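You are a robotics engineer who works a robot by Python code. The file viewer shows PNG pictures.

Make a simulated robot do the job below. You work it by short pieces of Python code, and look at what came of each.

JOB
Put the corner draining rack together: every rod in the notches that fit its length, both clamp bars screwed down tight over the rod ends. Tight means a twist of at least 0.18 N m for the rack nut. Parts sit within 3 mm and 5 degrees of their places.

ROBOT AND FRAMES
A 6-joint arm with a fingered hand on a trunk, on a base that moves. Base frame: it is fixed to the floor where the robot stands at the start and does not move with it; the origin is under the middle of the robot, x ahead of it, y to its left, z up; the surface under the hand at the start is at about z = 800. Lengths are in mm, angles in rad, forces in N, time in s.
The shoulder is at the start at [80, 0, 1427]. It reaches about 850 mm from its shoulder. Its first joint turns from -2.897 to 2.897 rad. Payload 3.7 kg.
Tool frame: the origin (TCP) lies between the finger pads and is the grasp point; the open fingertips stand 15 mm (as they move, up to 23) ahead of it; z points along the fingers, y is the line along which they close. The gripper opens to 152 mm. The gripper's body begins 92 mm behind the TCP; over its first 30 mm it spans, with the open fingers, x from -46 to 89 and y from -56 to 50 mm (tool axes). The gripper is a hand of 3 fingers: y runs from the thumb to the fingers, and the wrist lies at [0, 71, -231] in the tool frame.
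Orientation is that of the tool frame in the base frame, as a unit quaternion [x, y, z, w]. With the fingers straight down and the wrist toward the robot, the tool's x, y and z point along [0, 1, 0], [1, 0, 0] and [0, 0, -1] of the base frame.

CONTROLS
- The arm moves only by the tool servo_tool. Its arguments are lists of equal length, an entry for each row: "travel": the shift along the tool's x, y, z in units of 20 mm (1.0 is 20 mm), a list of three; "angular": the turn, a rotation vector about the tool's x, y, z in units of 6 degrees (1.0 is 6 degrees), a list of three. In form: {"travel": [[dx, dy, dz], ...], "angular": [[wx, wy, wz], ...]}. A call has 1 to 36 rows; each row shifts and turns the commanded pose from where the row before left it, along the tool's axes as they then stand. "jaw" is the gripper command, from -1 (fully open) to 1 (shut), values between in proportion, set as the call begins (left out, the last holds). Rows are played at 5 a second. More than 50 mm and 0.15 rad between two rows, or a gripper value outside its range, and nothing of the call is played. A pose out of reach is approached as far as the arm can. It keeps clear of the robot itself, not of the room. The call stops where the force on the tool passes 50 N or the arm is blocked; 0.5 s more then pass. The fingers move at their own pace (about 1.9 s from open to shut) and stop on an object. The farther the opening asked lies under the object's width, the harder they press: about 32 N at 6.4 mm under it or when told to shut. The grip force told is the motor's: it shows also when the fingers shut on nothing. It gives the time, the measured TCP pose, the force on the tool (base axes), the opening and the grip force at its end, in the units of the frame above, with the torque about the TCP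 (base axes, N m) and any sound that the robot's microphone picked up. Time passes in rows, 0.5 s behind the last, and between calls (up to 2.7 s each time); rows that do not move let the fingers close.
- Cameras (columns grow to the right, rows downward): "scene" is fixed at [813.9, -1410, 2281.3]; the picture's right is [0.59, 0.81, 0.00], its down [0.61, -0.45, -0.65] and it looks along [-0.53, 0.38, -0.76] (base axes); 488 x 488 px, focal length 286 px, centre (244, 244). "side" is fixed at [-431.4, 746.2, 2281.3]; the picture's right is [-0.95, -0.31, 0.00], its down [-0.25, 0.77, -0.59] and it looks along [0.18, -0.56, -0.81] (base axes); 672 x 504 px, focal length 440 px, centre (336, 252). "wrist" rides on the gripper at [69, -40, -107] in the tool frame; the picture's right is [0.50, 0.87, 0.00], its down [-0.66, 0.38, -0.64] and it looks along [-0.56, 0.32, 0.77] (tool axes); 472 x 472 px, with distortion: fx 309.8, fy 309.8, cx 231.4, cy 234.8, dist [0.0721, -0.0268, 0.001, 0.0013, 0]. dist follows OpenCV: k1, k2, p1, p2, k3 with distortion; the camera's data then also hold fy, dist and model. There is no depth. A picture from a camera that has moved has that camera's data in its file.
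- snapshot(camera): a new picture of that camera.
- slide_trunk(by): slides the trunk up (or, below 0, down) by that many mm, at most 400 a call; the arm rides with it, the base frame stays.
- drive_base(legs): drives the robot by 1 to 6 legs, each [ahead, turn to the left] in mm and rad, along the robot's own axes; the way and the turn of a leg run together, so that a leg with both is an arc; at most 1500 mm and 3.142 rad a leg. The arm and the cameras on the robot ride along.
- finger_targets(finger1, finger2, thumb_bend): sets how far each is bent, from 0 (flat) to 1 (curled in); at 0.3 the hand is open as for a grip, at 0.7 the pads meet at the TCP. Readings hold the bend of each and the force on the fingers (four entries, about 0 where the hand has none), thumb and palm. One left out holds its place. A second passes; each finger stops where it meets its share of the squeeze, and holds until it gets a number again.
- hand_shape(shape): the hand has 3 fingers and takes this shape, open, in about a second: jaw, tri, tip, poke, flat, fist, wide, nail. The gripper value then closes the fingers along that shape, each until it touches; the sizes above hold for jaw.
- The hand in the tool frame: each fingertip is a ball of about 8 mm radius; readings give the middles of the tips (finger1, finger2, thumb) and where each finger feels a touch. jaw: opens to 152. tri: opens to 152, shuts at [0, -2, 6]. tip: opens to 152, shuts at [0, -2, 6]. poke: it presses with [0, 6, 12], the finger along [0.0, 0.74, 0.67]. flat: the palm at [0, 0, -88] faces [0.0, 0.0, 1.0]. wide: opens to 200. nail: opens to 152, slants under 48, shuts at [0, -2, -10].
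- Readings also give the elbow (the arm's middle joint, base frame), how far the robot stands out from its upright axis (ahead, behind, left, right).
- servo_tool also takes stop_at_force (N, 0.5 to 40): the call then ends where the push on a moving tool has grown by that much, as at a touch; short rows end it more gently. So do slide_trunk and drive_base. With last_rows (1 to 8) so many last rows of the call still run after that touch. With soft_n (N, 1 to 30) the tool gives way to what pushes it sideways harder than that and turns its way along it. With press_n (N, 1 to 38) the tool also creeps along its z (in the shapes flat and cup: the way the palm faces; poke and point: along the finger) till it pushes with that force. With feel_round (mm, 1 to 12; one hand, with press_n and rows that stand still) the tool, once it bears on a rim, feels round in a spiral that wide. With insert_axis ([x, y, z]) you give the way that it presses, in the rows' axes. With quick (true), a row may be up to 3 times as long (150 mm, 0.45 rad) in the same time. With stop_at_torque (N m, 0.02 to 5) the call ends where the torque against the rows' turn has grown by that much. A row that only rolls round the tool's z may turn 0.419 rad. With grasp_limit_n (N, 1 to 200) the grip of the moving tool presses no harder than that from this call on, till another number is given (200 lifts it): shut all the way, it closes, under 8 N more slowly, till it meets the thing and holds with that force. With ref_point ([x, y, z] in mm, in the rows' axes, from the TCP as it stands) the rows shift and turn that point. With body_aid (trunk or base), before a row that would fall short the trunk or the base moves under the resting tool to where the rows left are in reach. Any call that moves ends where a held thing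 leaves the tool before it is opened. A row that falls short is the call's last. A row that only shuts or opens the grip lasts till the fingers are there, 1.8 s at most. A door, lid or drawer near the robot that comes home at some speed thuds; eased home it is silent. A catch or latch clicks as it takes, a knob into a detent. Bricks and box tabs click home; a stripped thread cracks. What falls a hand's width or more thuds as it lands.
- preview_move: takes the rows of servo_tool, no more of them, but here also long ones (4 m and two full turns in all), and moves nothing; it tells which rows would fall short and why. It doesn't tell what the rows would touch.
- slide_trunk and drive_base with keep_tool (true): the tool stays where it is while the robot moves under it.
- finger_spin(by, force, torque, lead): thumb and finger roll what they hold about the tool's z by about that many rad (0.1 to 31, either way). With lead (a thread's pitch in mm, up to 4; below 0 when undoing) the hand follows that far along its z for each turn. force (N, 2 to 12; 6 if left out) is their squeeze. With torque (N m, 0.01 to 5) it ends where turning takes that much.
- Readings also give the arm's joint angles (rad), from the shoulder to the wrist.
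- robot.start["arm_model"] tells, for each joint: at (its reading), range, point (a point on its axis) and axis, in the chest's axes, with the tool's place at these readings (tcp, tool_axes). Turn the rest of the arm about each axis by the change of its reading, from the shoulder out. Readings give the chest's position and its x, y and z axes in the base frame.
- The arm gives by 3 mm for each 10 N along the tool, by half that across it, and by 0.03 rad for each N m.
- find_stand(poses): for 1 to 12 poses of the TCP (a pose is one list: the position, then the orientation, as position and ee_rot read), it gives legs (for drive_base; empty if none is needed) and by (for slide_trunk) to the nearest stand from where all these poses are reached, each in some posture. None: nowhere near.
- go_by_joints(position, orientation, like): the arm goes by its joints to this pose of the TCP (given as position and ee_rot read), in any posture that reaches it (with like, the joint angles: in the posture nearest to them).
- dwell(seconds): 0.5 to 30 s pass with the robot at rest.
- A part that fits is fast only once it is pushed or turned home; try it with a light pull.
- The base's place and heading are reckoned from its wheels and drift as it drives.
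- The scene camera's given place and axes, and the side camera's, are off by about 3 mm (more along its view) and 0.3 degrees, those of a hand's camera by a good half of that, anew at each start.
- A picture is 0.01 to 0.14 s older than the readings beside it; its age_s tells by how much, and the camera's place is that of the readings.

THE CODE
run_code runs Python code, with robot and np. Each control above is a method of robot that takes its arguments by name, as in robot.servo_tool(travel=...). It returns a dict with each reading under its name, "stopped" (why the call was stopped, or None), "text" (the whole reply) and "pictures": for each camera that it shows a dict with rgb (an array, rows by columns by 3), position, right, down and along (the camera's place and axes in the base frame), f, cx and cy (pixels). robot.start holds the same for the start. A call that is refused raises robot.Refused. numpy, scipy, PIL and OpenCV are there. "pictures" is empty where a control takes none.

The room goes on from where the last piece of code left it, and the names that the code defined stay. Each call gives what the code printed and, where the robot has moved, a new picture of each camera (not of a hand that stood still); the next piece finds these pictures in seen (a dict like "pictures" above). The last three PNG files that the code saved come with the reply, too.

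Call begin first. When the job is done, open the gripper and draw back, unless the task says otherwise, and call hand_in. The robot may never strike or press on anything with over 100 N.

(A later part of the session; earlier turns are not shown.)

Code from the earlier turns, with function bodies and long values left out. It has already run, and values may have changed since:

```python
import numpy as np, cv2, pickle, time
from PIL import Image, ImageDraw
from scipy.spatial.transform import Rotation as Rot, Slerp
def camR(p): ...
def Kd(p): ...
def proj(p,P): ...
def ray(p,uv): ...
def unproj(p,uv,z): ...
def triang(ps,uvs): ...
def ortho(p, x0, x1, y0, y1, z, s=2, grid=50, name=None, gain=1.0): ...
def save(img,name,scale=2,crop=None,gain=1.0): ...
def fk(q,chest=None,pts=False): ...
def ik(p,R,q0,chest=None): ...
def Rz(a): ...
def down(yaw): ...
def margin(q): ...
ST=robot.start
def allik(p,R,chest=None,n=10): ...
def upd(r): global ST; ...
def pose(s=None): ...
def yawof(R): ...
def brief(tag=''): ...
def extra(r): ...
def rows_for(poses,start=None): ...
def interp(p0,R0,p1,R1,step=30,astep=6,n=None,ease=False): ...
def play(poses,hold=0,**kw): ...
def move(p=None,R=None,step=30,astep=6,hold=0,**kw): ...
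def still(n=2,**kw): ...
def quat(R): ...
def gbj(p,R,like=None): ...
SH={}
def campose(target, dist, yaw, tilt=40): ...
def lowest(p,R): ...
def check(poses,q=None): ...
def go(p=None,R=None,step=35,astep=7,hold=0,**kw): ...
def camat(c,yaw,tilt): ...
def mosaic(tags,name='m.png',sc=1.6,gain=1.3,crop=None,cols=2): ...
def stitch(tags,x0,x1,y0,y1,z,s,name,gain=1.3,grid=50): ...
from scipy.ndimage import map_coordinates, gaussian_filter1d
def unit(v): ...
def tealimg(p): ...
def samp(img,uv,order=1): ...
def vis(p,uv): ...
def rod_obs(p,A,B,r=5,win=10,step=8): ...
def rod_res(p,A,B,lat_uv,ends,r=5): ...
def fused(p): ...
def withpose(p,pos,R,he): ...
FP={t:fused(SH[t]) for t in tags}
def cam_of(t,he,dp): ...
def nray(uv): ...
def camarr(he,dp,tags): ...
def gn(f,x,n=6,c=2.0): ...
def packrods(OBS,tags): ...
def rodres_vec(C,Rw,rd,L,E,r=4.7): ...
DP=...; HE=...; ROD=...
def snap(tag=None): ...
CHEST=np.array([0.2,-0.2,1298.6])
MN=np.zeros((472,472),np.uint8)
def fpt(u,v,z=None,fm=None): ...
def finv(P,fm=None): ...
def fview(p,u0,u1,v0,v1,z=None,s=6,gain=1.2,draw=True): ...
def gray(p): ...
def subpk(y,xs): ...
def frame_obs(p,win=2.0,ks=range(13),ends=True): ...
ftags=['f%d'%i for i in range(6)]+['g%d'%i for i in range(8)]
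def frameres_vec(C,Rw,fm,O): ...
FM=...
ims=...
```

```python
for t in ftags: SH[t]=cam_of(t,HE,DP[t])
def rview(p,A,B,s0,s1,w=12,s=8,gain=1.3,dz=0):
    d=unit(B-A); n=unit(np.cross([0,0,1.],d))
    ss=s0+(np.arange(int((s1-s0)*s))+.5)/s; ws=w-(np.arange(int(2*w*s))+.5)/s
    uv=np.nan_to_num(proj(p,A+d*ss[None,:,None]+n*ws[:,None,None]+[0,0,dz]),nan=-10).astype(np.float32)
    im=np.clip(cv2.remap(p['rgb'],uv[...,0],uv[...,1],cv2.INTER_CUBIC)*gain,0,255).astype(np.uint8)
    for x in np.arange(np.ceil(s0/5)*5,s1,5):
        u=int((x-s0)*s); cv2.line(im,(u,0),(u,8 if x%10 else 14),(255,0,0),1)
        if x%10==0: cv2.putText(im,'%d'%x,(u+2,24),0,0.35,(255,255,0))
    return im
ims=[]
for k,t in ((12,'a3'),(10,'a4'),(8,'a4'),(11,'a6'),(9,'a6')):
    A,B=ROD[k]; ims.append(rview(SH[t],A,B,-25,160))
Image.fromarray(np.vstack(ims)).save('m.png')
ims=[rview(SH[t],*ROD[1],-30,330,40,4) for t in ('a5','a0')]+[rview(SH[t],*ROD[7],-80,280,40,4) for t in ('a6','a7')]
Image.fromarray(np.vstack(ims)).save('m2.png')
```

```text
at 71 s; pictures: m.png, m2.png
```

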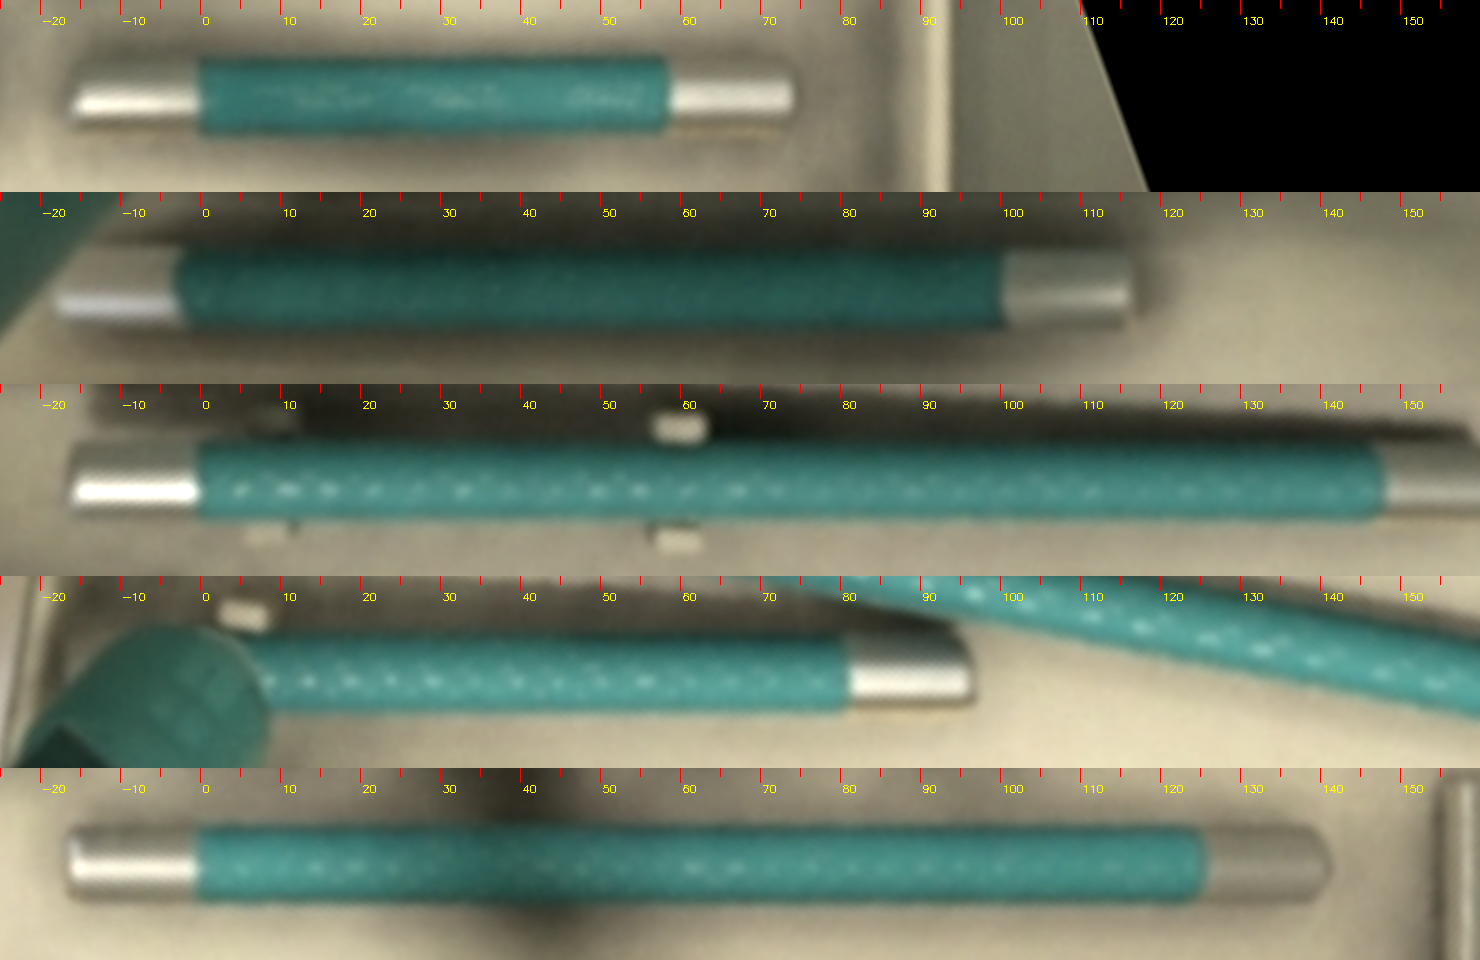

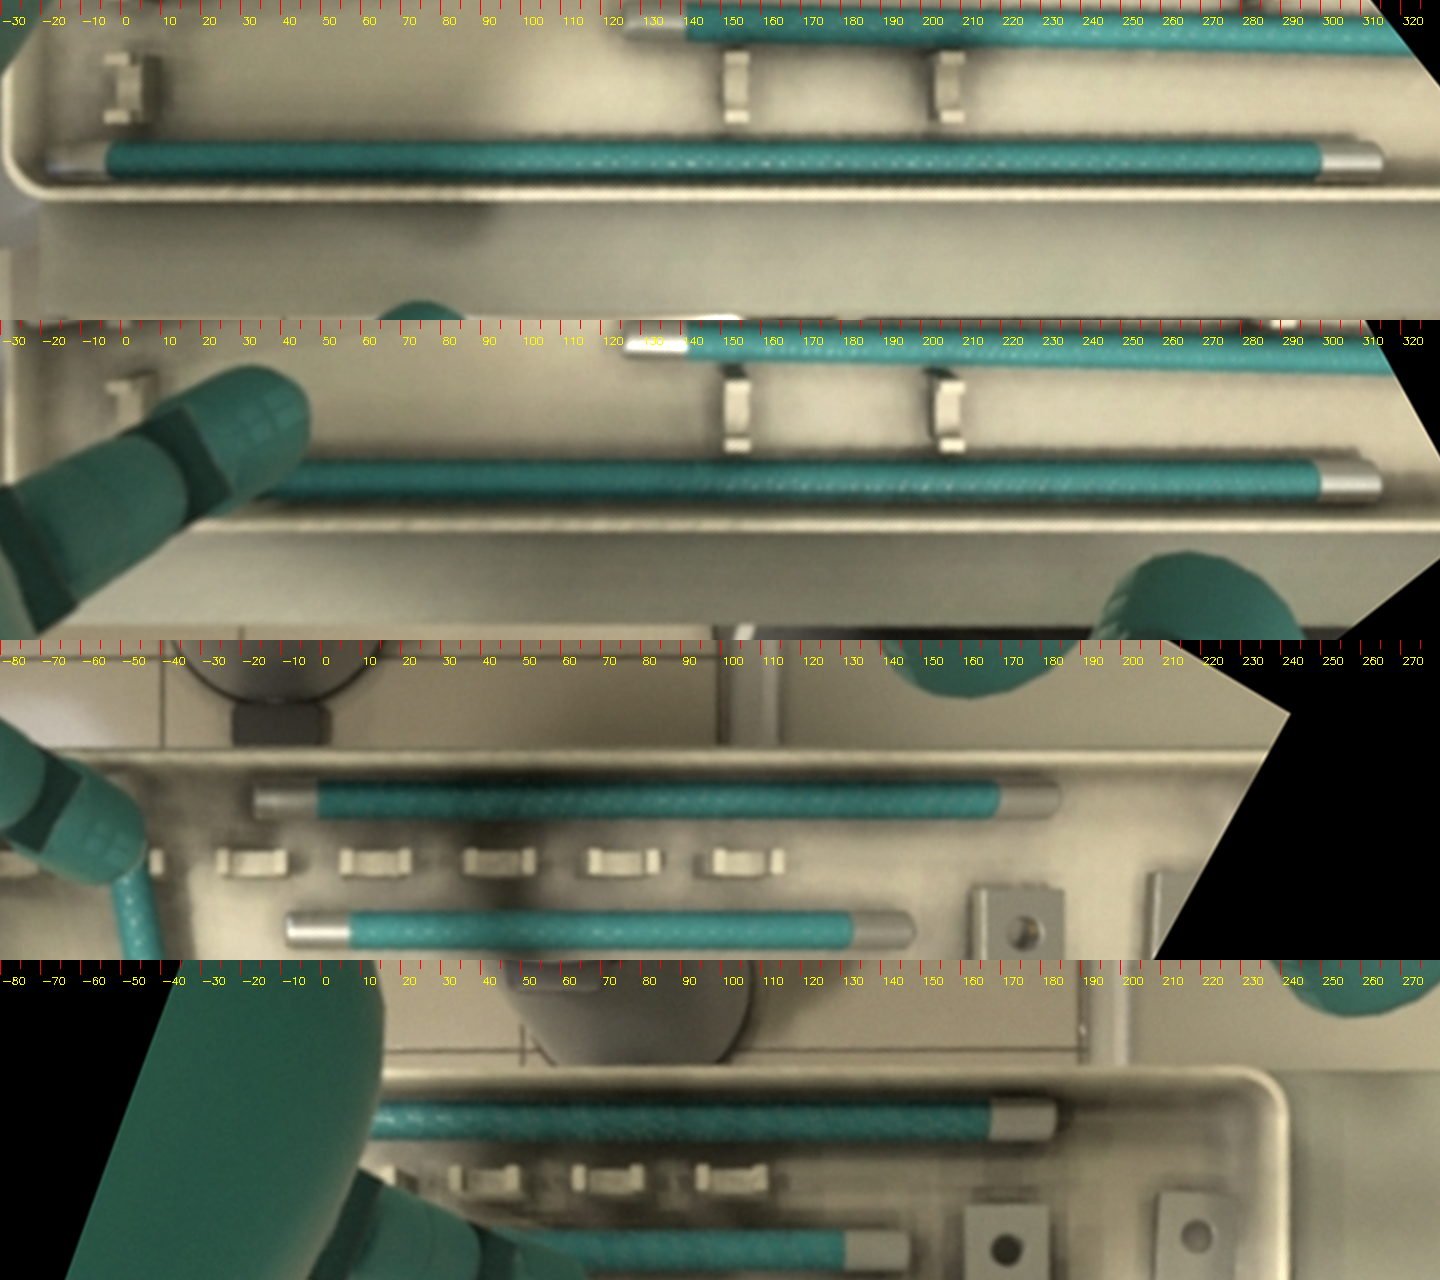

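```python
def toolcam(p):
    return withpose(p,np.zeros(3),np.eye(3),HE)
def fingerview(p,off=8,s=6):
    c=toolcam(p); e=np.array([.866,.5,0]); n=np.array([.5,-.866,0])
    rs=-10+(np.arange(100*s)+.5)/s; zs=-80+(np.arange(100*s)+.5)/s
    uv=np.nan_to_num(proj(c,e*rs[None,:,None]+n*off+np.array([0,0,1.])*zs[:,None,None]),nan=-10).astype(np.float32)
    im=np.clip(cv2.remap(p['rgb'],uv[...,0],uv[...,1],cv2.INTER_CUBIC)*1.8,0,255).astype(np.uint8)
    for r_ in range(0,90,10):
        cv2.putText(im,str(r_),((r_+10)*s,12),0,.4,(255,255,0))
        for z in range(-70,20,10):
            cv2.circle(im,((r_+10)*s,(z+80)*s),1,(255,0,0),-1); cv2.putText(im,str(z),(0,(z+80)*s),0,.4,(255,255,0))
    t=np.array(p['tips'][0]); cv2.circle(im,(int((t@e+10)*s),int((t[2]+80)*s)),8*s,(255,255,0),1)
    return im
Image.fromarray(np.vstack([np.hstack([fingerview(SH[t],o) for t in ('h_nail_70','h_tip_70')]) for o in (8,0)])).save('m.png')
```

```text
at 71 s; pictures: m.png
```

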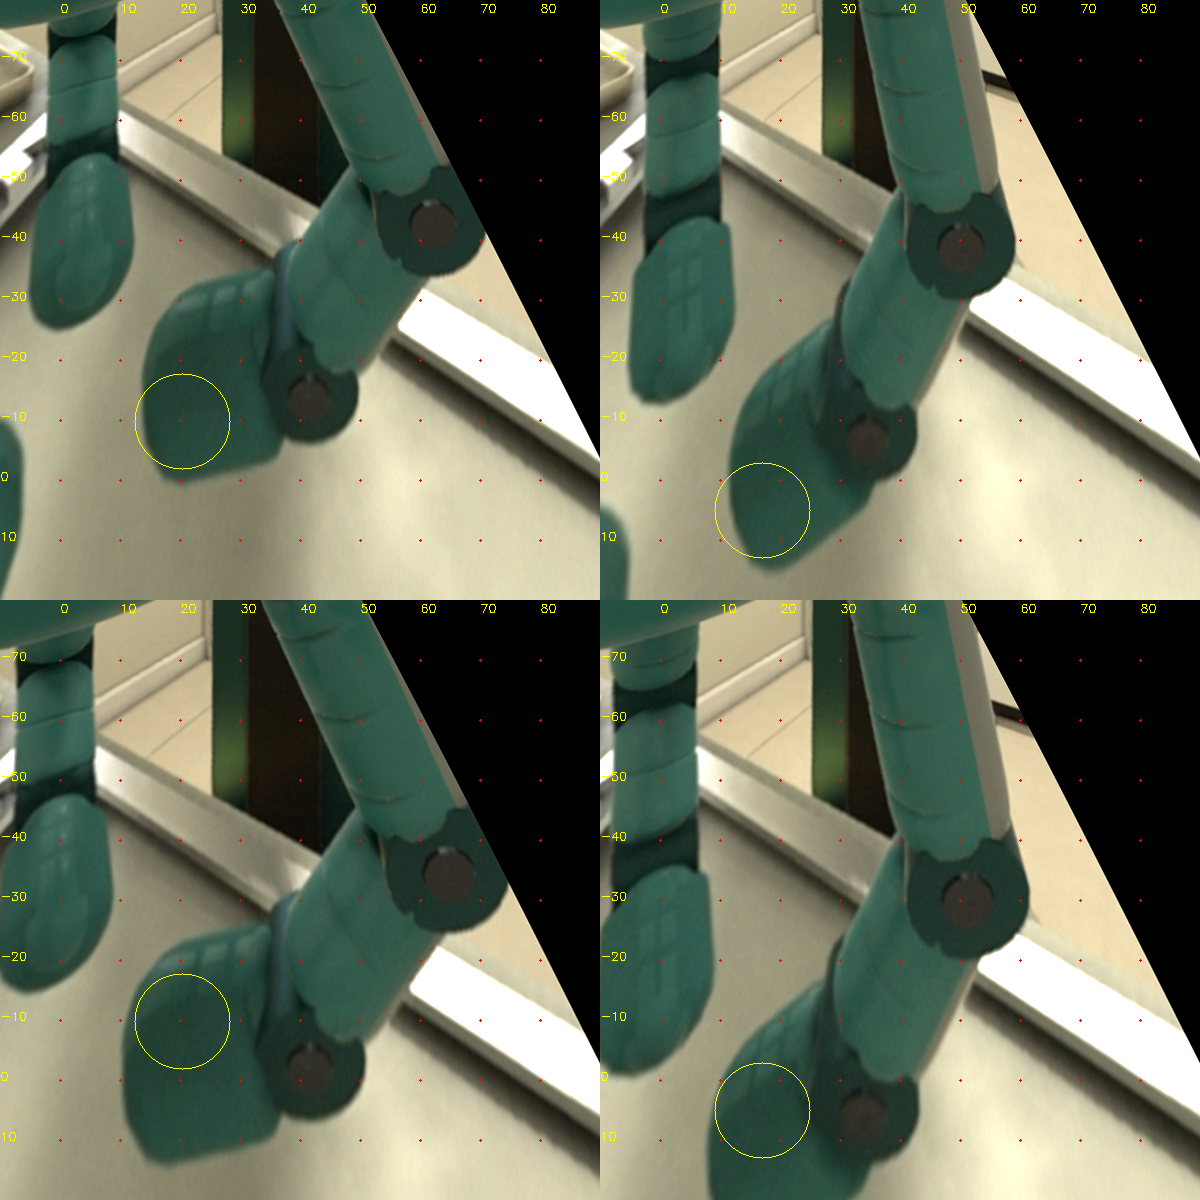

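```python
go([520,-60,920],down(211),hold=1)
for sh in ('jaw','tri','wide'):
    r=upd(robot.hand_shape(shape=sh)); extra(r)
    r=upd(robot.servo_tool(travel=[[0,0,0]]*12,angular=[[0,0,0]]*12,jaw=0.65)); print(sh,r['finger_gap'],r['fingertips'],r['bend'])
    snap('h_'+sh)
r=upd(robot.hand_shape(shape='poke')); still(5); print(ST['fingertips']); snap('h_poke')
Image.fromarray(np.hstack([fingerview(SH[t],8.5,5) for t in ('h_jaw','h_tri','h_wide')])).save('m.png')
mosaic(['h_jaw','h_poke'],'m2.png')
```

```text
>> joints allow a turn about the tool's z of: [0.524, -0.524]
jaw 26.3 [[17.9, 10.4, 6.0], [-19.5, 10.9, 6.4], [0.2, -20.7, 6.1]] [0.63, 0.63, 0.63]
tri 26.4 [[18.2, 11.2, 5.6], [-19.0, 11.2, 6.0], [0.3, -21.2, 6.8]] [0.63, 0.63, 0.63]
wide 35.6 [[22.0, 12.6, 6.3], [-22.0, 13.2, 6.1], [-0.2, -25.4, 6.5]] [0.61, 0.61, 0.61]
  >> mean force: [0.05, 0.25, -0.08] | joints allow a turn about the tool's z of: [0.524, -0.524]
[[16.4, 10.1, -33.2], [-17.5, 10.2, -33.8], [0.2, -0.4, 6.1]]
at 94 s; pictures: scene, wrist, side, m.png, m2.png
```

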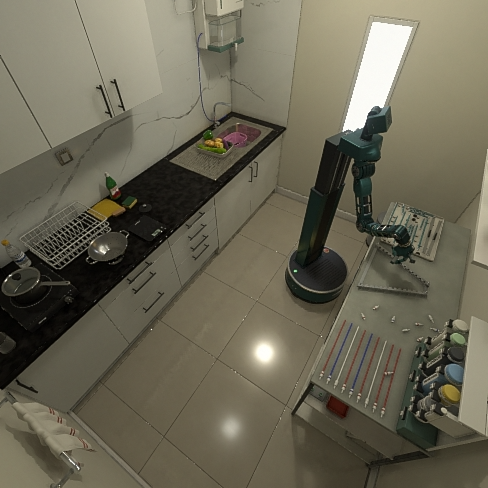

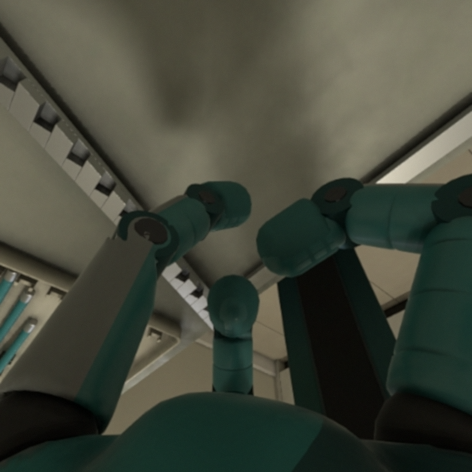

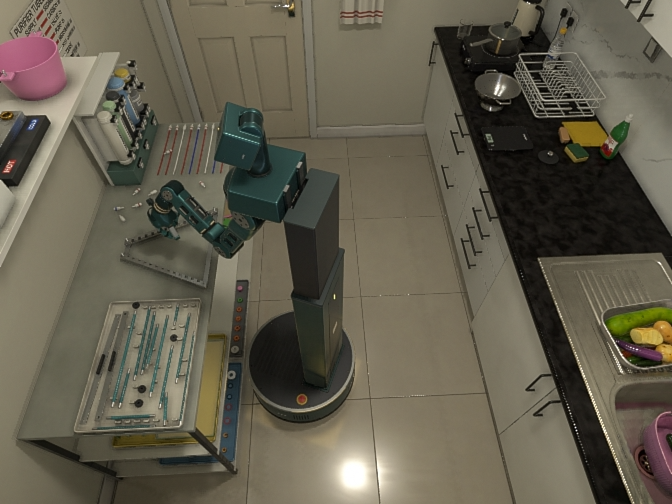

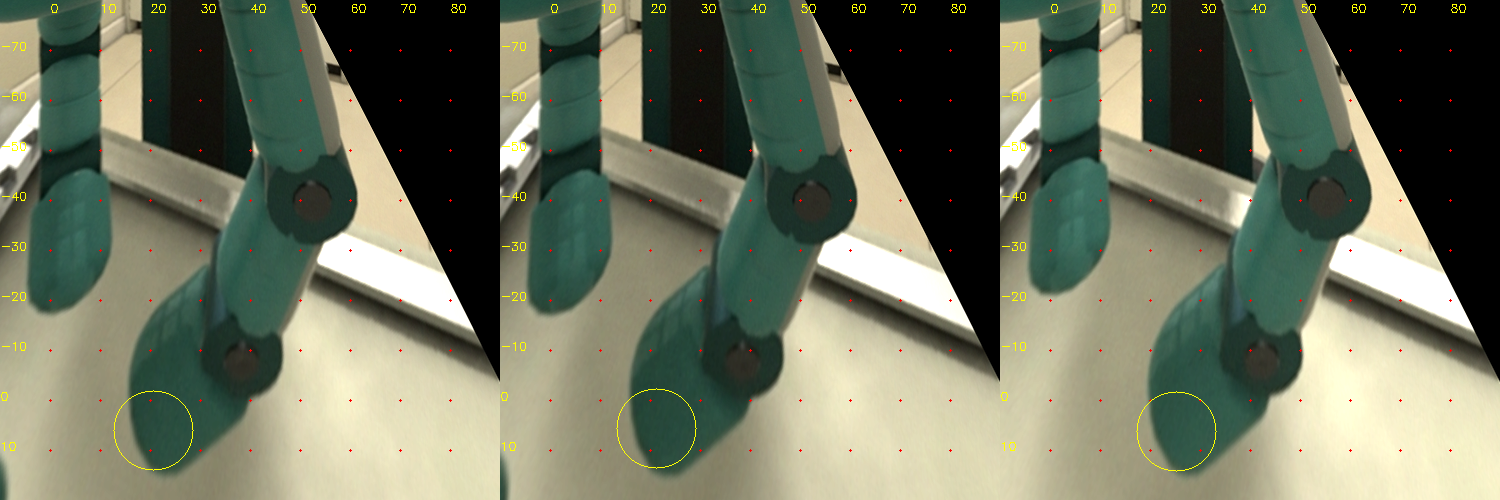

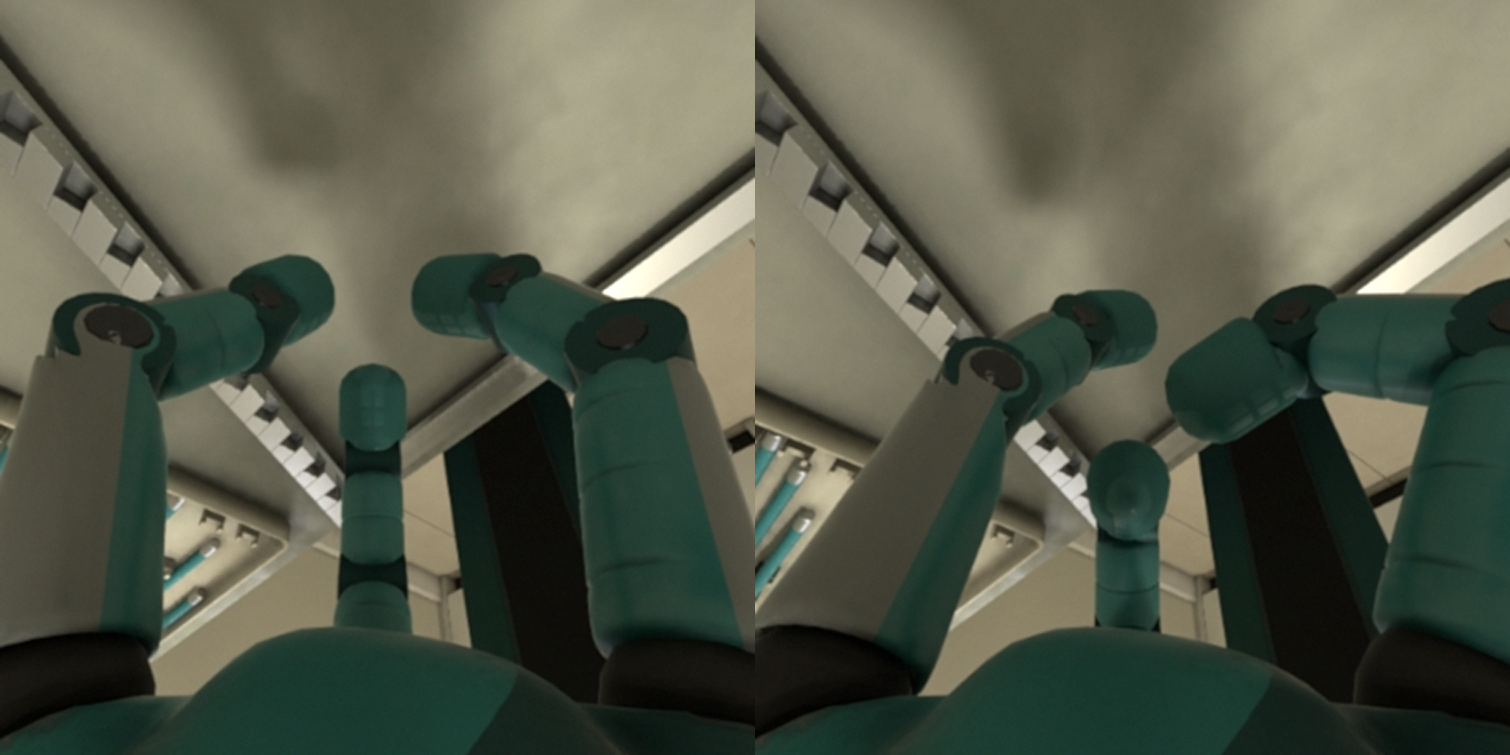

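```python
r=upd(robot.hand_shape(shape='tip')); still(8,jaw=0.65)
def sweep(xy,zs,tags,half=6,s=3):
    g=np.arange(-half,half+.01,1/s); X,Y=np.meshgrid(xy[0]+g,xy[1]+g); sc=[]
    for z in zs:
        pa=[]
        for t in tags:
            uv=proj(SH[t],np.stack([X,Y,np.full_like(X,z)],-1))
            if vis(SH[t],uv).all():
                a=samp(gray(SH[t]),uv); a=a-cv2.GaussianBlur(a,(0,0),2*s); pa.append(a.ravel()/np.linalg.norm(a))
        if len(pa)<2: sc.append(np.nan); continue
        M=np.array(pa); C=M@M.T; sc.append((C.sum()-len(pa))/len(pa)/(len(pa)-1))
    sc=np.array(sc); 
    return (zs[np.nanargmax(sc)],round(np.nanmax(sc),2),len(pa)) if np.isfinite(sc).any() else None
at=['a%d'%i for i in range(8)]; zs=np.arange(798,850,.5)
for n,xy,h in [('cradle',(243,396),10),('cradle',(261,347),10),('cradle',(361,255),10),('cradle',(449,358),10),('cradle',(368,485),10),('cradle',(301,580),10),('nut',(338,289),4),('nut',(343,484),4),('nut',(328,527),4),('barhole1',(425,610),6),('barhole1',(560,259),6),('barhole2',(584,276),6),('wall',(214,388),5),('wall',(325,115),7),('wall',(290,604),5),('handle1',(485,463),7),('handle2',(519,484),7),('sup',(423,542),6),('sup',(553,313),5)]:
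    print(n,xy,sweep(xy,zs,at,h))
stitch(at,140,660,90,690,816,2.5,'m.png');
```

```text
>> mean force: [0.03, -0.01, 0.06] | joints allow a turn about the tool's z of: [0.524, -0.524]
cradle (243, 396) (np.float64(818.5), np.float64(0.66), 3)
cradle (261, 347) (np.float64(818.0), np.float64(0.7), 2)
cradle (361, 255) (np.float64(817.5), np.float64(0.52), 2)
cradle (449, 358) (np.float64(816.5), np.float64(0.55), 3)
cradle (368, 485) (np.float64(818.0), np.float64(0.51), 5)
cradle (301, 580) (np.float64(819.0), np.float64(0.45), 1)
nut (338, 289) (np.float64(818.0), np.float64(0.88), 3)
nut (343, 484) (np.float64(818.5), np.float64(0.9), 5)
nut (328, 527) (np.float64(818.5), np.float64(0.81), 4)
barhole1 (425, 610) (np.float64(817.5), np.float64(0.82), 1)
barhole1 (560, 259) (np.float64(798.0), np.float64(-0.22), 1)
barhole2 (584, 276) None
wall (214, 388) (np.float64(821.5), np.float64(0.96), 2)
wall (325, 115) None
wall (290, 604) (np.float64(821.5), np.float64(0.77), 2)
handle1 (485, 463) (np.float64(826.5), np.float64(0.54), 3)
handle2 (519, 484) (np.float64(809.0), np.float64(0.85), 2)
sup (423, 542) (np.float64(813.5), np.float64(0.85), 2)
sup (553, 313) None
at 99 s; pictures: scene, wrist, side, m.png
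```

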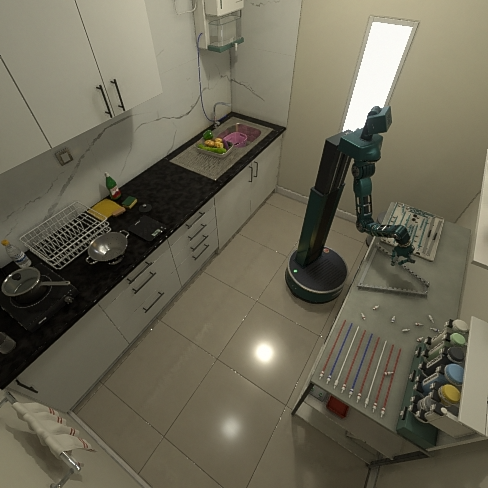

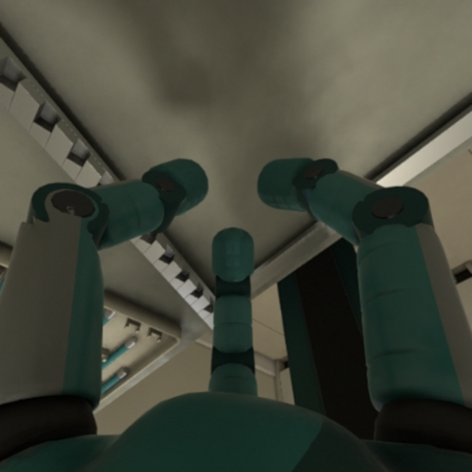

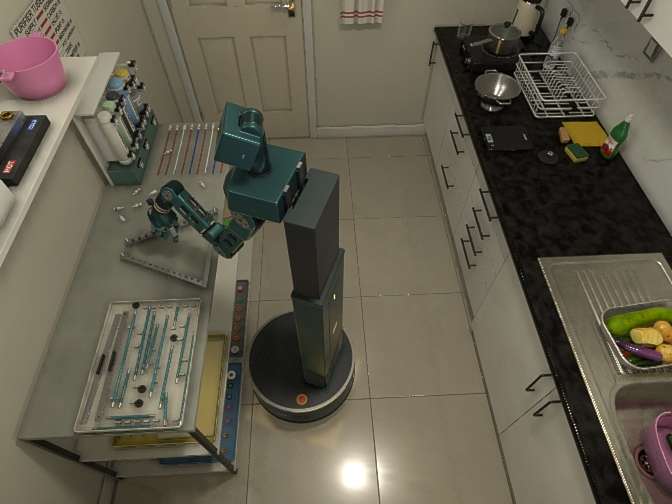

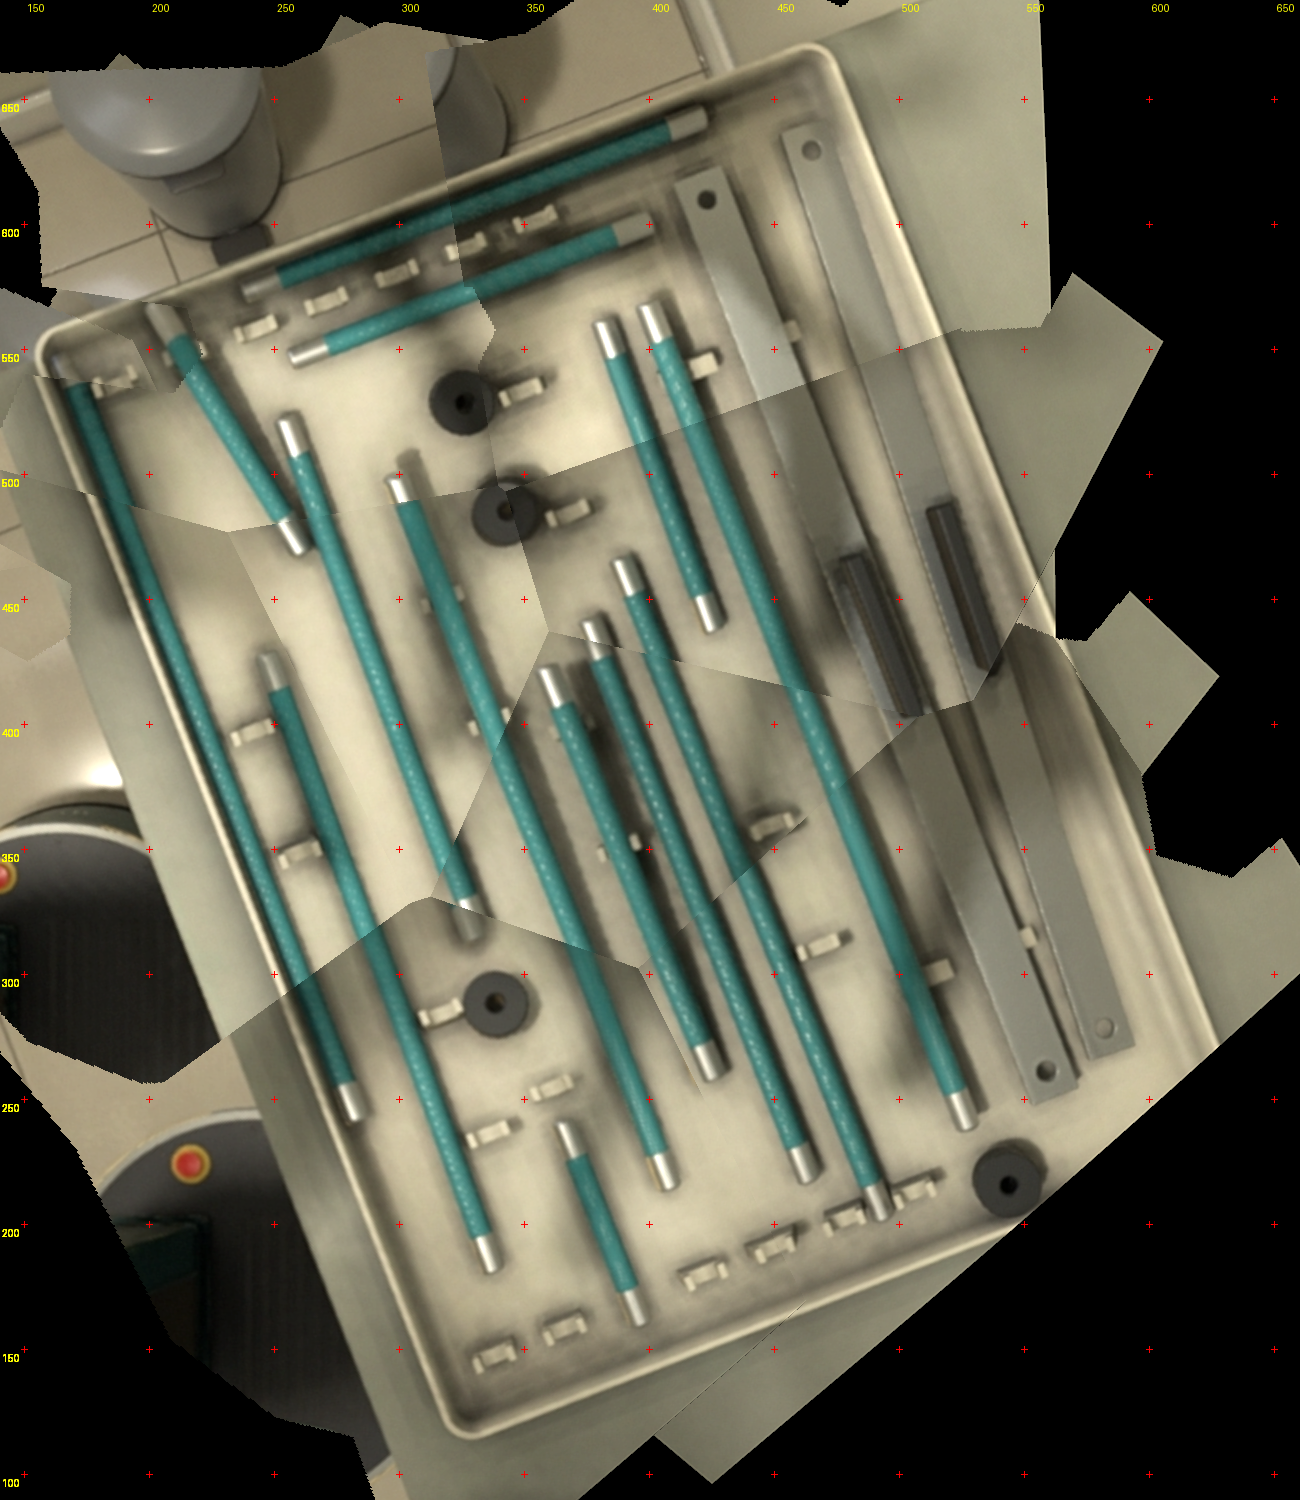

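```python
def px2(P): P=np.array(P,float); return np.stack([140+(P[...,0]+.5)/2.5,690-(P[...,1]+.5)/2.5],-1)
CRAD=px2([(114,381),(185,353),(256,329),(326,301),(396,273),(465,245),(535,218),(521,391),(568,512),(443,599),(490,722),(253,732),(300,853),(572,727),(619,848),(773,824),(820,946),(440,1013),(490,1133),(552,1086),(494,1355),(564,1328),(705,1274),(775,1247),(845,1219),(914,1191)])
SUP=px2([(688,370),(773,339),(923,978),(1008,945)])
NUT=px2([(463,402),(506,512),(495,1003),(1007,1184)])
BAR=[px2([(707,199),(1046,1071)]),px2([(811,151),(1104,1026)])]
FLOOR=804.1
TU=np.array([np.cos(np.radians(21.27)),np.sin(np.radians(21.27))]); TV=np.array([-TU[1],TU[0]])
def tuv(P): P=np.asarray(P)[...,:2]; return np.stack([P@TU,P@TV],-1)
W=tuv(px2([(45,378),(442,1395),(100,318),(790,51),(840,85),(1215,1040),(500,1427),(960,1250)])); print(W)
print(tuv(CRAD).T)
print('rod1',tuv(ROD[1]),'rod7',tuv(ROD[7]))
WALL=[W[:2,0].mean(),W[4:6,0].mean(),W[6:,1].mean(),W[2:4,1].mean()]
def dbox(P,c,h,ztop):
    q=np.abs(tuv(P)-c)-h; q=np.concatenate([q,(P[...,2]-ztop)[...,None]],-1)
    return np.linalg.norm(np.maximum(q,0),axis=-1)+np.minimum(q.max(-1),0)
def dseg(P,A,B):
    d=B-A; t=np.clip(((P-A)@d)/(d@d),0,1); return np.linalg.norm(P-A-t[...,None]*d,axis=-1)
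def fingerpts(rho):
    pts=[]
    for az in (30,150,270):
        e=np.array([np.cos(np.radians(az)),np.sin(np.radians(az)),0])
        for a,b in (((0,6),(17,-8)),((17,-8),(31,-40))):
            for s in np.linspace(0,1,9): pts.append(e*(rho+a[0]+(b[0]-a[0])*s)+[0,0,a[1]+(b[1]-a[1])*s])
    return np.array(pts)
INTRAY=set(range(13))
def clear(p,R,rho,skip=None):
    P=fingerpts(rho)@R.T+p; out={}
    for i,c in enumerate(tuv(CRAD)): out['cr%d'%i]=dbox(P,c,np.array([9,3]),818.5)
    for i,c in enumerate(tuv(SUP)): out['sup%d'%i]=dbox(P,c,np.array([12,4]),814)
    for i,c in enumerate(NUT):
        q=np.stack([np.linalg.norm(P[:,:2]-c,axis=1)-13,P[:,2]-818.5],-1); out['nut%d'%i]=np.linalg.norm(np.maximum(q,0),axis=-1)+np.minimum(q.max(-1),0)
    for i in range(2): out['wall%d'%i]=dbox(P,np.array([WALL[i],250]),np.array([1.5,400]),822)
    for i in range(2,4): out['wall%d'%i]=dbox(P,np.array([500,WALL[i]]),np.array([400,1.5]),822)
    for i,b in enumerate(BAR):
        z=(815,806)[i]; out['bar%d'%i]=dseg(P,np.r_[b[0],z-8],np.r_[b[1],z-8])-12
        m=b.mean(0); d=unit(b[1]-b[0]); out['hand%d'%i]=dseg(P,np.r_[m-30*d,z+12],np.r_[m+30*d,z+12])-6
    for k in INTRAY:
        if k!=skip:
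            A,B=ROD[k]; d=unit(B-A); out['rod%d'%k]=dseg(P,A-13*d,B+13*d)-5
    o=sorted((round(float(v.min()-8),1),n) for n,v in out.items())
    return o[:3]
def grasp_pose(k,s=0,flip=False,rho=21.5,tilt=0):
    A,B=ROD[k]; x=unit(B-A)*(-1 if flip else 1); z=unit(np.array([0,0,-1.])+x*x[2]); R=np.c_[x,np.cross(z,x),z]
    R=R@Rot.from_euler('x',tilt,degrees=True).as_matrix()
    c=(A+B)/2+x*s; p=c-R@np.array([0,-rho/4,6.0])
    low=(fingerpts(rho)@R.T+p)[:,2].min()-8
    if low<FLOOR: p=p-R[:,2]*(FLOOR-low)
    return p,R
for k in range(13):
    for flip in (False,True):
        res=[(s,clear(*grasp_pose(k,s,flip),21.5,k)[0]) for s in (-30,-15,0,15,30)]
        print(k,'yaw %.0f'%yawof(grasp_pose(k,0,flip)[1]),res)
```

```text
[[342.81 444.52]
 [343.22   7.83]
 [372.02 458.91]
 [667.96 458.31]
 [681.66 438.38]
 [682.87  27.99]
 [360.19 -12.52]
 [557.34 -13.29]]
[[368.09 398.62 428.57 458.72 488.88 518.66 548.67 518.35 518.31 459.1  458.77 368.97 368.93 488.61 488.57 549.45 549.27 397.9  399.13 429.06 368.41 398.42
  458.81 488.82 518.98 548.76]
 [433.39 433.53 432.17 432.45 432.73 433.15 433.06 370.61 318.68 304.39 251.72 282.39 230.46 237.96 186.04 172.64 120.34 150.51  98.52 107.04  15.19  15.1
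   14.77  14.67  14.95  15.38]]
rod1 [[350.85 436.54]
 [350.38 139.29]] rod7 [[445.03 448.69]
 [611.58 448.59]]
0 yaw 201 [(-30, (-6.9, 'hand0')), (-15, (-6.9, 'hand0')), (0, (-6.9, 'hand0')), (15, (-5.7, 'hand0')), (30, (2.2, 'cr15'))]
0 yaw 21 [(-30, (-4.3, 'cr15')), (-15, (0.1, 'hand0')), (0, (0.1, 'hand0')), (15, (0.2, 'hand0')), (30, (0.1, 'hand0'))]
1 yaw 201 [(-30, (-1.1, 'wall0')), (-15, (-1.0, 'wall0')), (0, (-5.5, 'cr11')), (15, (-1.5, 'cr11')), (30, (-1.0, 'wall0'))]
1 yaw 21 [(-30, (-9.0, 'cr11')), (-15, (-1.9, 'cr11')), (0, (-1.0, 'wall0')), (15, (-11.0, 'cr11')), (30, (-3.1, 'cr11'))]
2 yaw 202 [(-30, (-9.0, 'rod8')), (-15, (-8.4, 'rod8')), (0, (-7.7, 'rod8')), (15, (-7.0, 'rod8')), (30, (-6.3, 'rod8'))]
2 yaw 22 [(-30, (-3.5, 'rod8')), (-15, (-4.0, 'rod8')), (0, (-5.8, 'cr14')), (15, (-4.9, 'rod8')), (30, (-3.7, 'rod8'))]
3 yaw 202 [(-30, (-6.8, 'rod5')), (-15, (-6.7, 'rod5')), (0, (-6.6, 'rod5')), (15, (-6.5, 'rod5')), (30, (-10.3, 'cr16'))]
3 yaw 22 [(-30, (-6.7, 'rod5')), (-15, (-8.0, 'cr16')), (0, (-10.3, 'cr15')), (15, (-7.0, 'rod5')), (30, (-7.1, 'rod5'))]
4 yaw 200 [(-30, (-10.8, 'cr12')), (-15, (-2.1, 'cr12')), (0, (1.5, 'rod1')), (15, (-1.2, 'nut2')), (30, (-8.2, 'cr17'))]
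4 yaw 20 [(-30, (-2.0, 'wall0')), (-15, (-4.6, 'cr17')), (0, (-8.0, 'cr17')), (15, (-1.3, 'wall0')), (30, (-1.0, 'wall0'))]
5 yaw 202 [(-30, (-11.8, 'rod8')), (-15, (-12.1, 'rod8')), (0, (-12.2, 'rod8')), (15, (-11.4, 'rod8')), (30, (-10.5, 'rod8'))]
5 yaw 22 [(-30, (-10.2, 'rod8')), (-15, (-11.4, 'rod8')), (0, (-12.7, 'rod8')), (15, (-11.3, 'rod8')), (30, (-10.6, 'rod8'))]
6 yaw 200 [(-30, (-8.9, 'rod2')), (-15, (-8.2, 'rod2')), (0, (-7.4, 'rod2')), (15, (-6.7, 'rod2')), (30, (-5.9, 'rod2'))]
6 yaw 20 [(-30, (-1.2, 'rod2')), (-15, (-1.8, 'rod2')), (0, (-2.4, 'rod2')), (15, (-3.0, 'rod2')), (30, (-3.5, 'rod2'))]
7 yaw 291 [(-30, (-10.4, 'cr5')), (-15, (-10.8, 'cr4')), (0, (-10.4, 'cr6')), (15, (-10.4, 'cr5')), (30, (-8.0, 'cr6'))]
7 yaw 111 [(-30, (-7.4, 'cr6')), (-15, (-10.4, 'cr6')), (0, (-7.4, 'cr5')), (15, (-10.4, 'cr5')), (30, (-7.6, 'cr4'))]
8 yaw 202 [(-30, (-1.3, 'cr14')), (-15, (-1.7, 'rod5')), (0, (-3.1, 'rod5')), (15, (-4.4, 'rod5')), (30, (-5.7, 'rod5'))]
8 yaw 22 [(-30, (-7.1, 'rod5')), (-15, (-6.0, 'rod5')), (0, (-4.7, 'rod5')), (15, (-3.4, 'rod5')), (30, (-2.0, 'rod5'))]
9 yaw 291 [(-30, (-10.6, 'cr4')), (-15, (-6.5, 'cr4')), (0, (-10.1, 'cr5')), (15, (-6.3, 'cr5')), (30, (-10.2, 'cr6'))]
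9 yaw 111 [(-30, (-10.8, 'cr5')), (-15, (-10.7, 'cr6')), (0, (-10.4, 'cr4')), (15, (-10.8, 'cr5')), (30, (-10.1, 'cr3'))]
10 yaw 200 [(-30, (-10.2, 'rod0')), (-15, (-10.6, 'rod0')), (0, (-10.9, 'rod0')), (15, (-11.2, 'rod0')), (30, (-11.4, 'rod0'))]
10 yaw 20 [(-30, (-12.3, 'rod0')), (-15, (-12.4, 'rod0')), (0, (-12.4, 'rod0')), (15, (-12.1, 'rod0')), (30, (-12.4, 'rod0'))]
11 yaw 211 [(-30, (-5.3, 'cr2')), (-15, (-3.0, 'cr0')), (0, (-1.4, 'rod6')), (15, (-7.6, 'rod6')), (30, (-8.3, 'rod6'))]
11 yaw 31 [(-30, (-8.6, 'rod6')), (-15, (-10.1, 'rod6')), (0, (-8.7, 'rod6')), (15, (-4.7, 'rod6')), (30, (-2.5, 'wall3'))]
12 yaw 201 [(-30, (-7.1, 'cr18')), (-15, (-2.3, 'cr18')), (0, (-5.1, 'cr21')), (15, (-5.2, 'cr21')), (30, (-7.9, 'cr22'))]
12 yaw 21 [(-30, (-8.2, 'cr21')), (-15, (-4.3, 'cr22')), (0, (-4.8, 'cr22')), (15, (1.2, 'rod2')), (30, (0.7, 'rod2'))]
at 99 s; pictures: none, as the robot has not moved
```

```python
def planeview(p,O,ex,ey,x0,x1,y0,y1,s=6,gain=1.3,tick=10,lab=(0,0)):
    xs=x0+(np.arange(int((x1-x0)*s))+.5)/s; ys=y1-(np.arange(int((y1-y0)*s))+.5)/s
    uv=np.nan_to_num(proj(p,np.array(O)+np.array(ex)*xs[None,:,None]+np.array(ey)*ys[:,None,None]),nan=-10).astype(np.float32)
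    im=np.clip(cv2.remap(p['rgb'],uv[...,0],uv[...,1],cv2.INTER_CUBIC)*gain,0,255).astype(np.uint8)
    if tick:
      for x in np.arange(np.ceil(x0/tick)*tick,x1,tick):
        cv2.putText(im,'%g'%(x+lab[0]),(int((x-x0)*s)+2,10),0,.35,(255,255,0))
        for y in np.arange(np.ceil(y0/tick)*tick,y1,tick):
            cv2.putText(im,'%g'%(y+lab[1]),(0,int((y1-y)*s)-2),0,.35,(255,255,0)); cv2.circle(im,(int((x-x0)*s),int((y1-y)*s)),1,(255,0,0),-1)
    return im
EZ=np.array([0,0,1.])
for v in (-120,-60,0,60,120): print(v,sweep(fpt(-11,v)[:2],zs,ftags,12))
print(sweep(fpt(324,0)[:2],zs,ftags,10))
ims=[]
# inner face of left rail
a=fpt(0,178.3-11,0); b=fpt(300,46.3-11,0); d=unit(b-a)
ims.append(planeview(SH['f2'],a,d,EZ,60,310,790,840,6))
a=fpt(0,-178.3+11,0); b=fpt(300,-46.3+11,0); d=unit(b-a)
ims.append(planeview(SH['g4'],a,d,EZ,130,380,790,840,6))
ims.append(planeview(SH['f0'],a,d,EZ,-50,200,790,840,6))
Image.fromarray(np.vstack(ims)).save('m.png')
ims=[fview(SH[t],-50,40,-45,45,815,5,draw=False) for t in ('f0','f1','f2')]
Image.fromarray(np.hstack(ims)).save('m2.png')
```

```text
-120 (np.float64(808.5), np.float64(0.98), 2)
-60 (np.float64(812.0), np.float64(0.87), 2)
0 (np.float64(812.0), np.float64(0.88), 2)
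60 (np.float64(811.5), np.float64(0.93), 2)
120 (np.float64(811.5), np.float64(0.74), 4)
(np.float64(811.5), np.float64(0.95), 1)
at 99 s; pictures: m.png, m2.png
```

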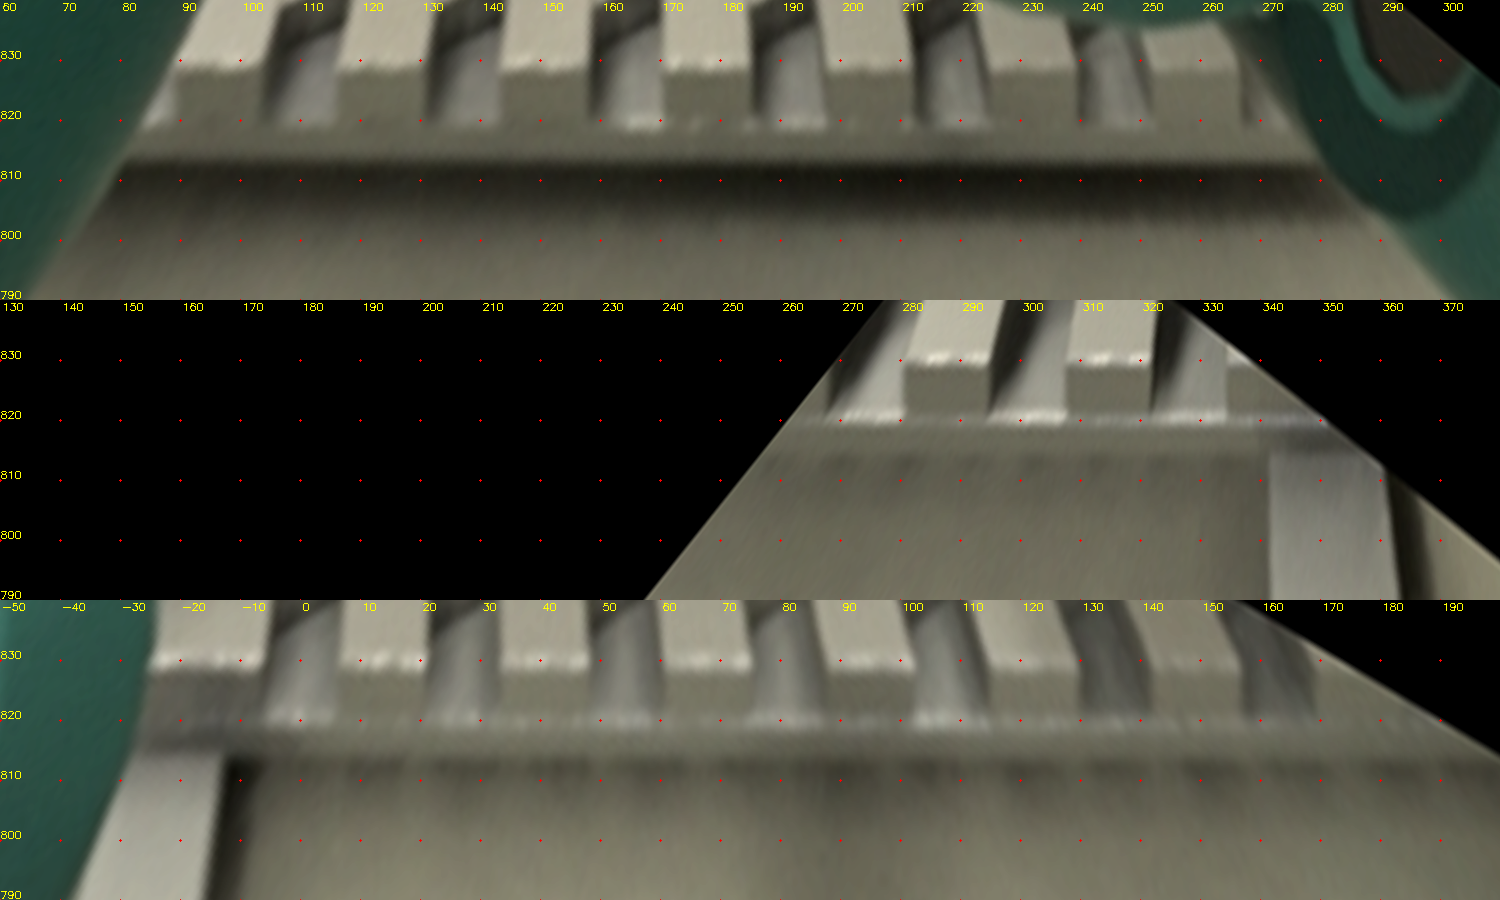

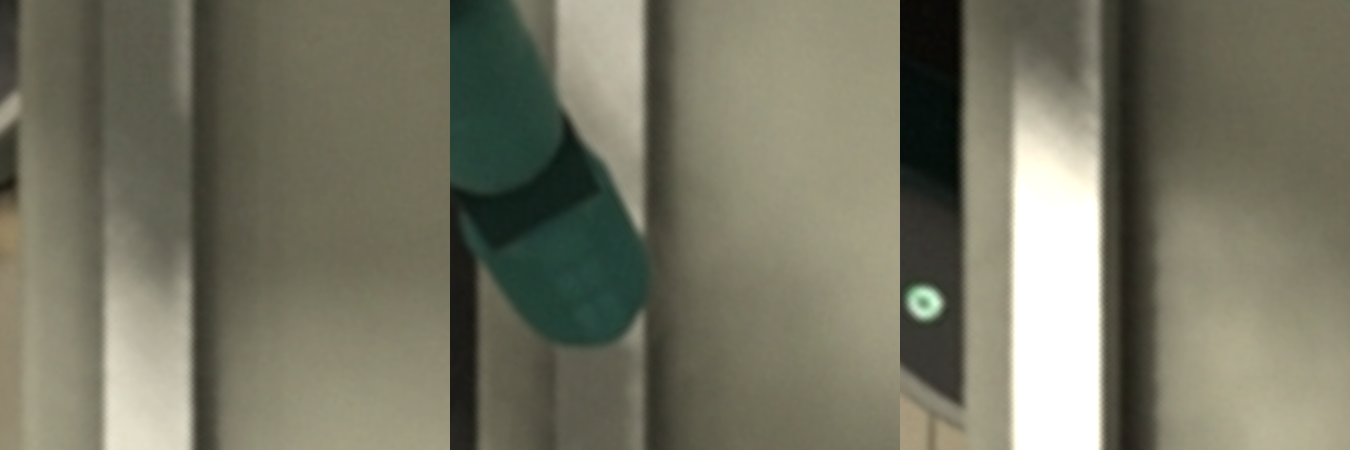

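```python
QT=[-0.9,0.6,0,1.5,-0.35,-1.5,-2.7]; QF=[0.3,0.3,0,1.9,0.4,-1.6,2.6]
def swing(p,R,qg,half=0,minz=870):
    q,e=ik(np.array(p,float),R,qg); assert e<0.5,(q,e)
    qa=np.array(ST['joint angles']); lo=[]
    for s in np.linspace(0,1,21):
        p_,R_=fk(qa+(q-qa)*s)
        P=np.array([[20,12,6],[-20,12,6],[0,-23,6],[69,-40,-107],[half,0,6],[-half,0,6]])@R_.T+p_
        lo.append(P[:,2].min()-10)
    assert min(lo)>minz,lo
    return gbj(p,R,q)
def cur():
    return snap()['pose']
def goto(p,R,tol=0.5,step=35,tries=2,**kw):
    p=np.array(p,float)
    for i in range(tries):
        p0,R0=cur()
        if i and np.linalg.norm(p-p0)<tol and Rot.from_matrix(R@R0.T).magnitude()<0.002: break
        ps=interp(p0,R0,p,R,step,7); w,dq,mm,q=check(ps)
        if w>1.0 or dq>0.6: raise Exception('path bad %s %s %s'%(w,dq,q))
        T,A=rows_for(ps,(p0,R0)); T+=[[0,0,0]]*2; A+=[[0,0,0]]*2
        r=upd(robot.servo_tool(travel=T,angular=A,**kw))
        if r['stopped']: extra(r); break
    return r
def extra(r):
    keys=('clock','position','ee_rot','force','ft_torque','finger_gap','finger_force','shape','bend','finger forces','fingertips','joint angles','elbow','trunk travel','robot x','stands out','chest ','joints allow','mean force')
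    t=[l for l in r['text'].split('\n') if not l.startswith(keys)]
    if t: print('  >>',' | '.join(t))
go([540,-20,980],down(211))
swing([470,380,980],down(201),QT); brief()
p,R=grasp_pose(0,10,tilt=0); print(p,clear(p,R,21.5,0))
for tl in (-20,-10,10,20): 
    pp,RR=grasp_pose(0,0,tilt=tl); print(tl,RR[:,2],clear(pp,RR,21.5,0))
goto(p+[0,0,45],R); brief(); print(cur()[0]-p)
c=snap('p0'); save(c['rgb'],'m.png',2.5,gain=1.3);
```

```text
t106 p [471.  380.6 979.3] yaw 201.0 tilt 0.1 F [0.7, -0.5, -0.1] T [-0.01, -0.03, 0.0] gap 26.7 gf 0.1 q [-0.83  0.74  0.    1.52 -0.29 -1.62 -2.79] stop None
[461.48 392.81 824.57] [(-6.9, 'hand0'), (-4.1, 'cr15'), (2.6, 'bar0')]
-20 [-0.32 -0.12 -0.94] [(-10.3, 'hand0'), (-6.8, 'bar0'), (6.8, 'cr15')]
-10 [-0.16 -0.06 -0.98] [(-11.5, 'hand0'), (-1.7, 'bar0'), (4.4, 'cr15')]
10 [ 0.16  0.06 -0.98] [(-1.2, 'hand0'), (-0.8, 'cr15'), (5.8, 'bar0')]
20 [ 0.32  0.12 -0.94] [(-4.2, 'cr15'), (3.8, 'hand0'), (7.7, 'rod10')]
 t108 p [461.8 391.2 871.5] yaw 200.9 tilt 0.4 F [0.6, -0.6, -0.3] T [-0.03, 0.01, 0.0] gap 26.7 gf 0.2 q [-0.86  0.62  0.    1.31 -0.33 -1.31 -2.67] stop None
[-0.28 -0.94 45.64]
at 108 s; pictures: scene, wrist, side, m.png
```

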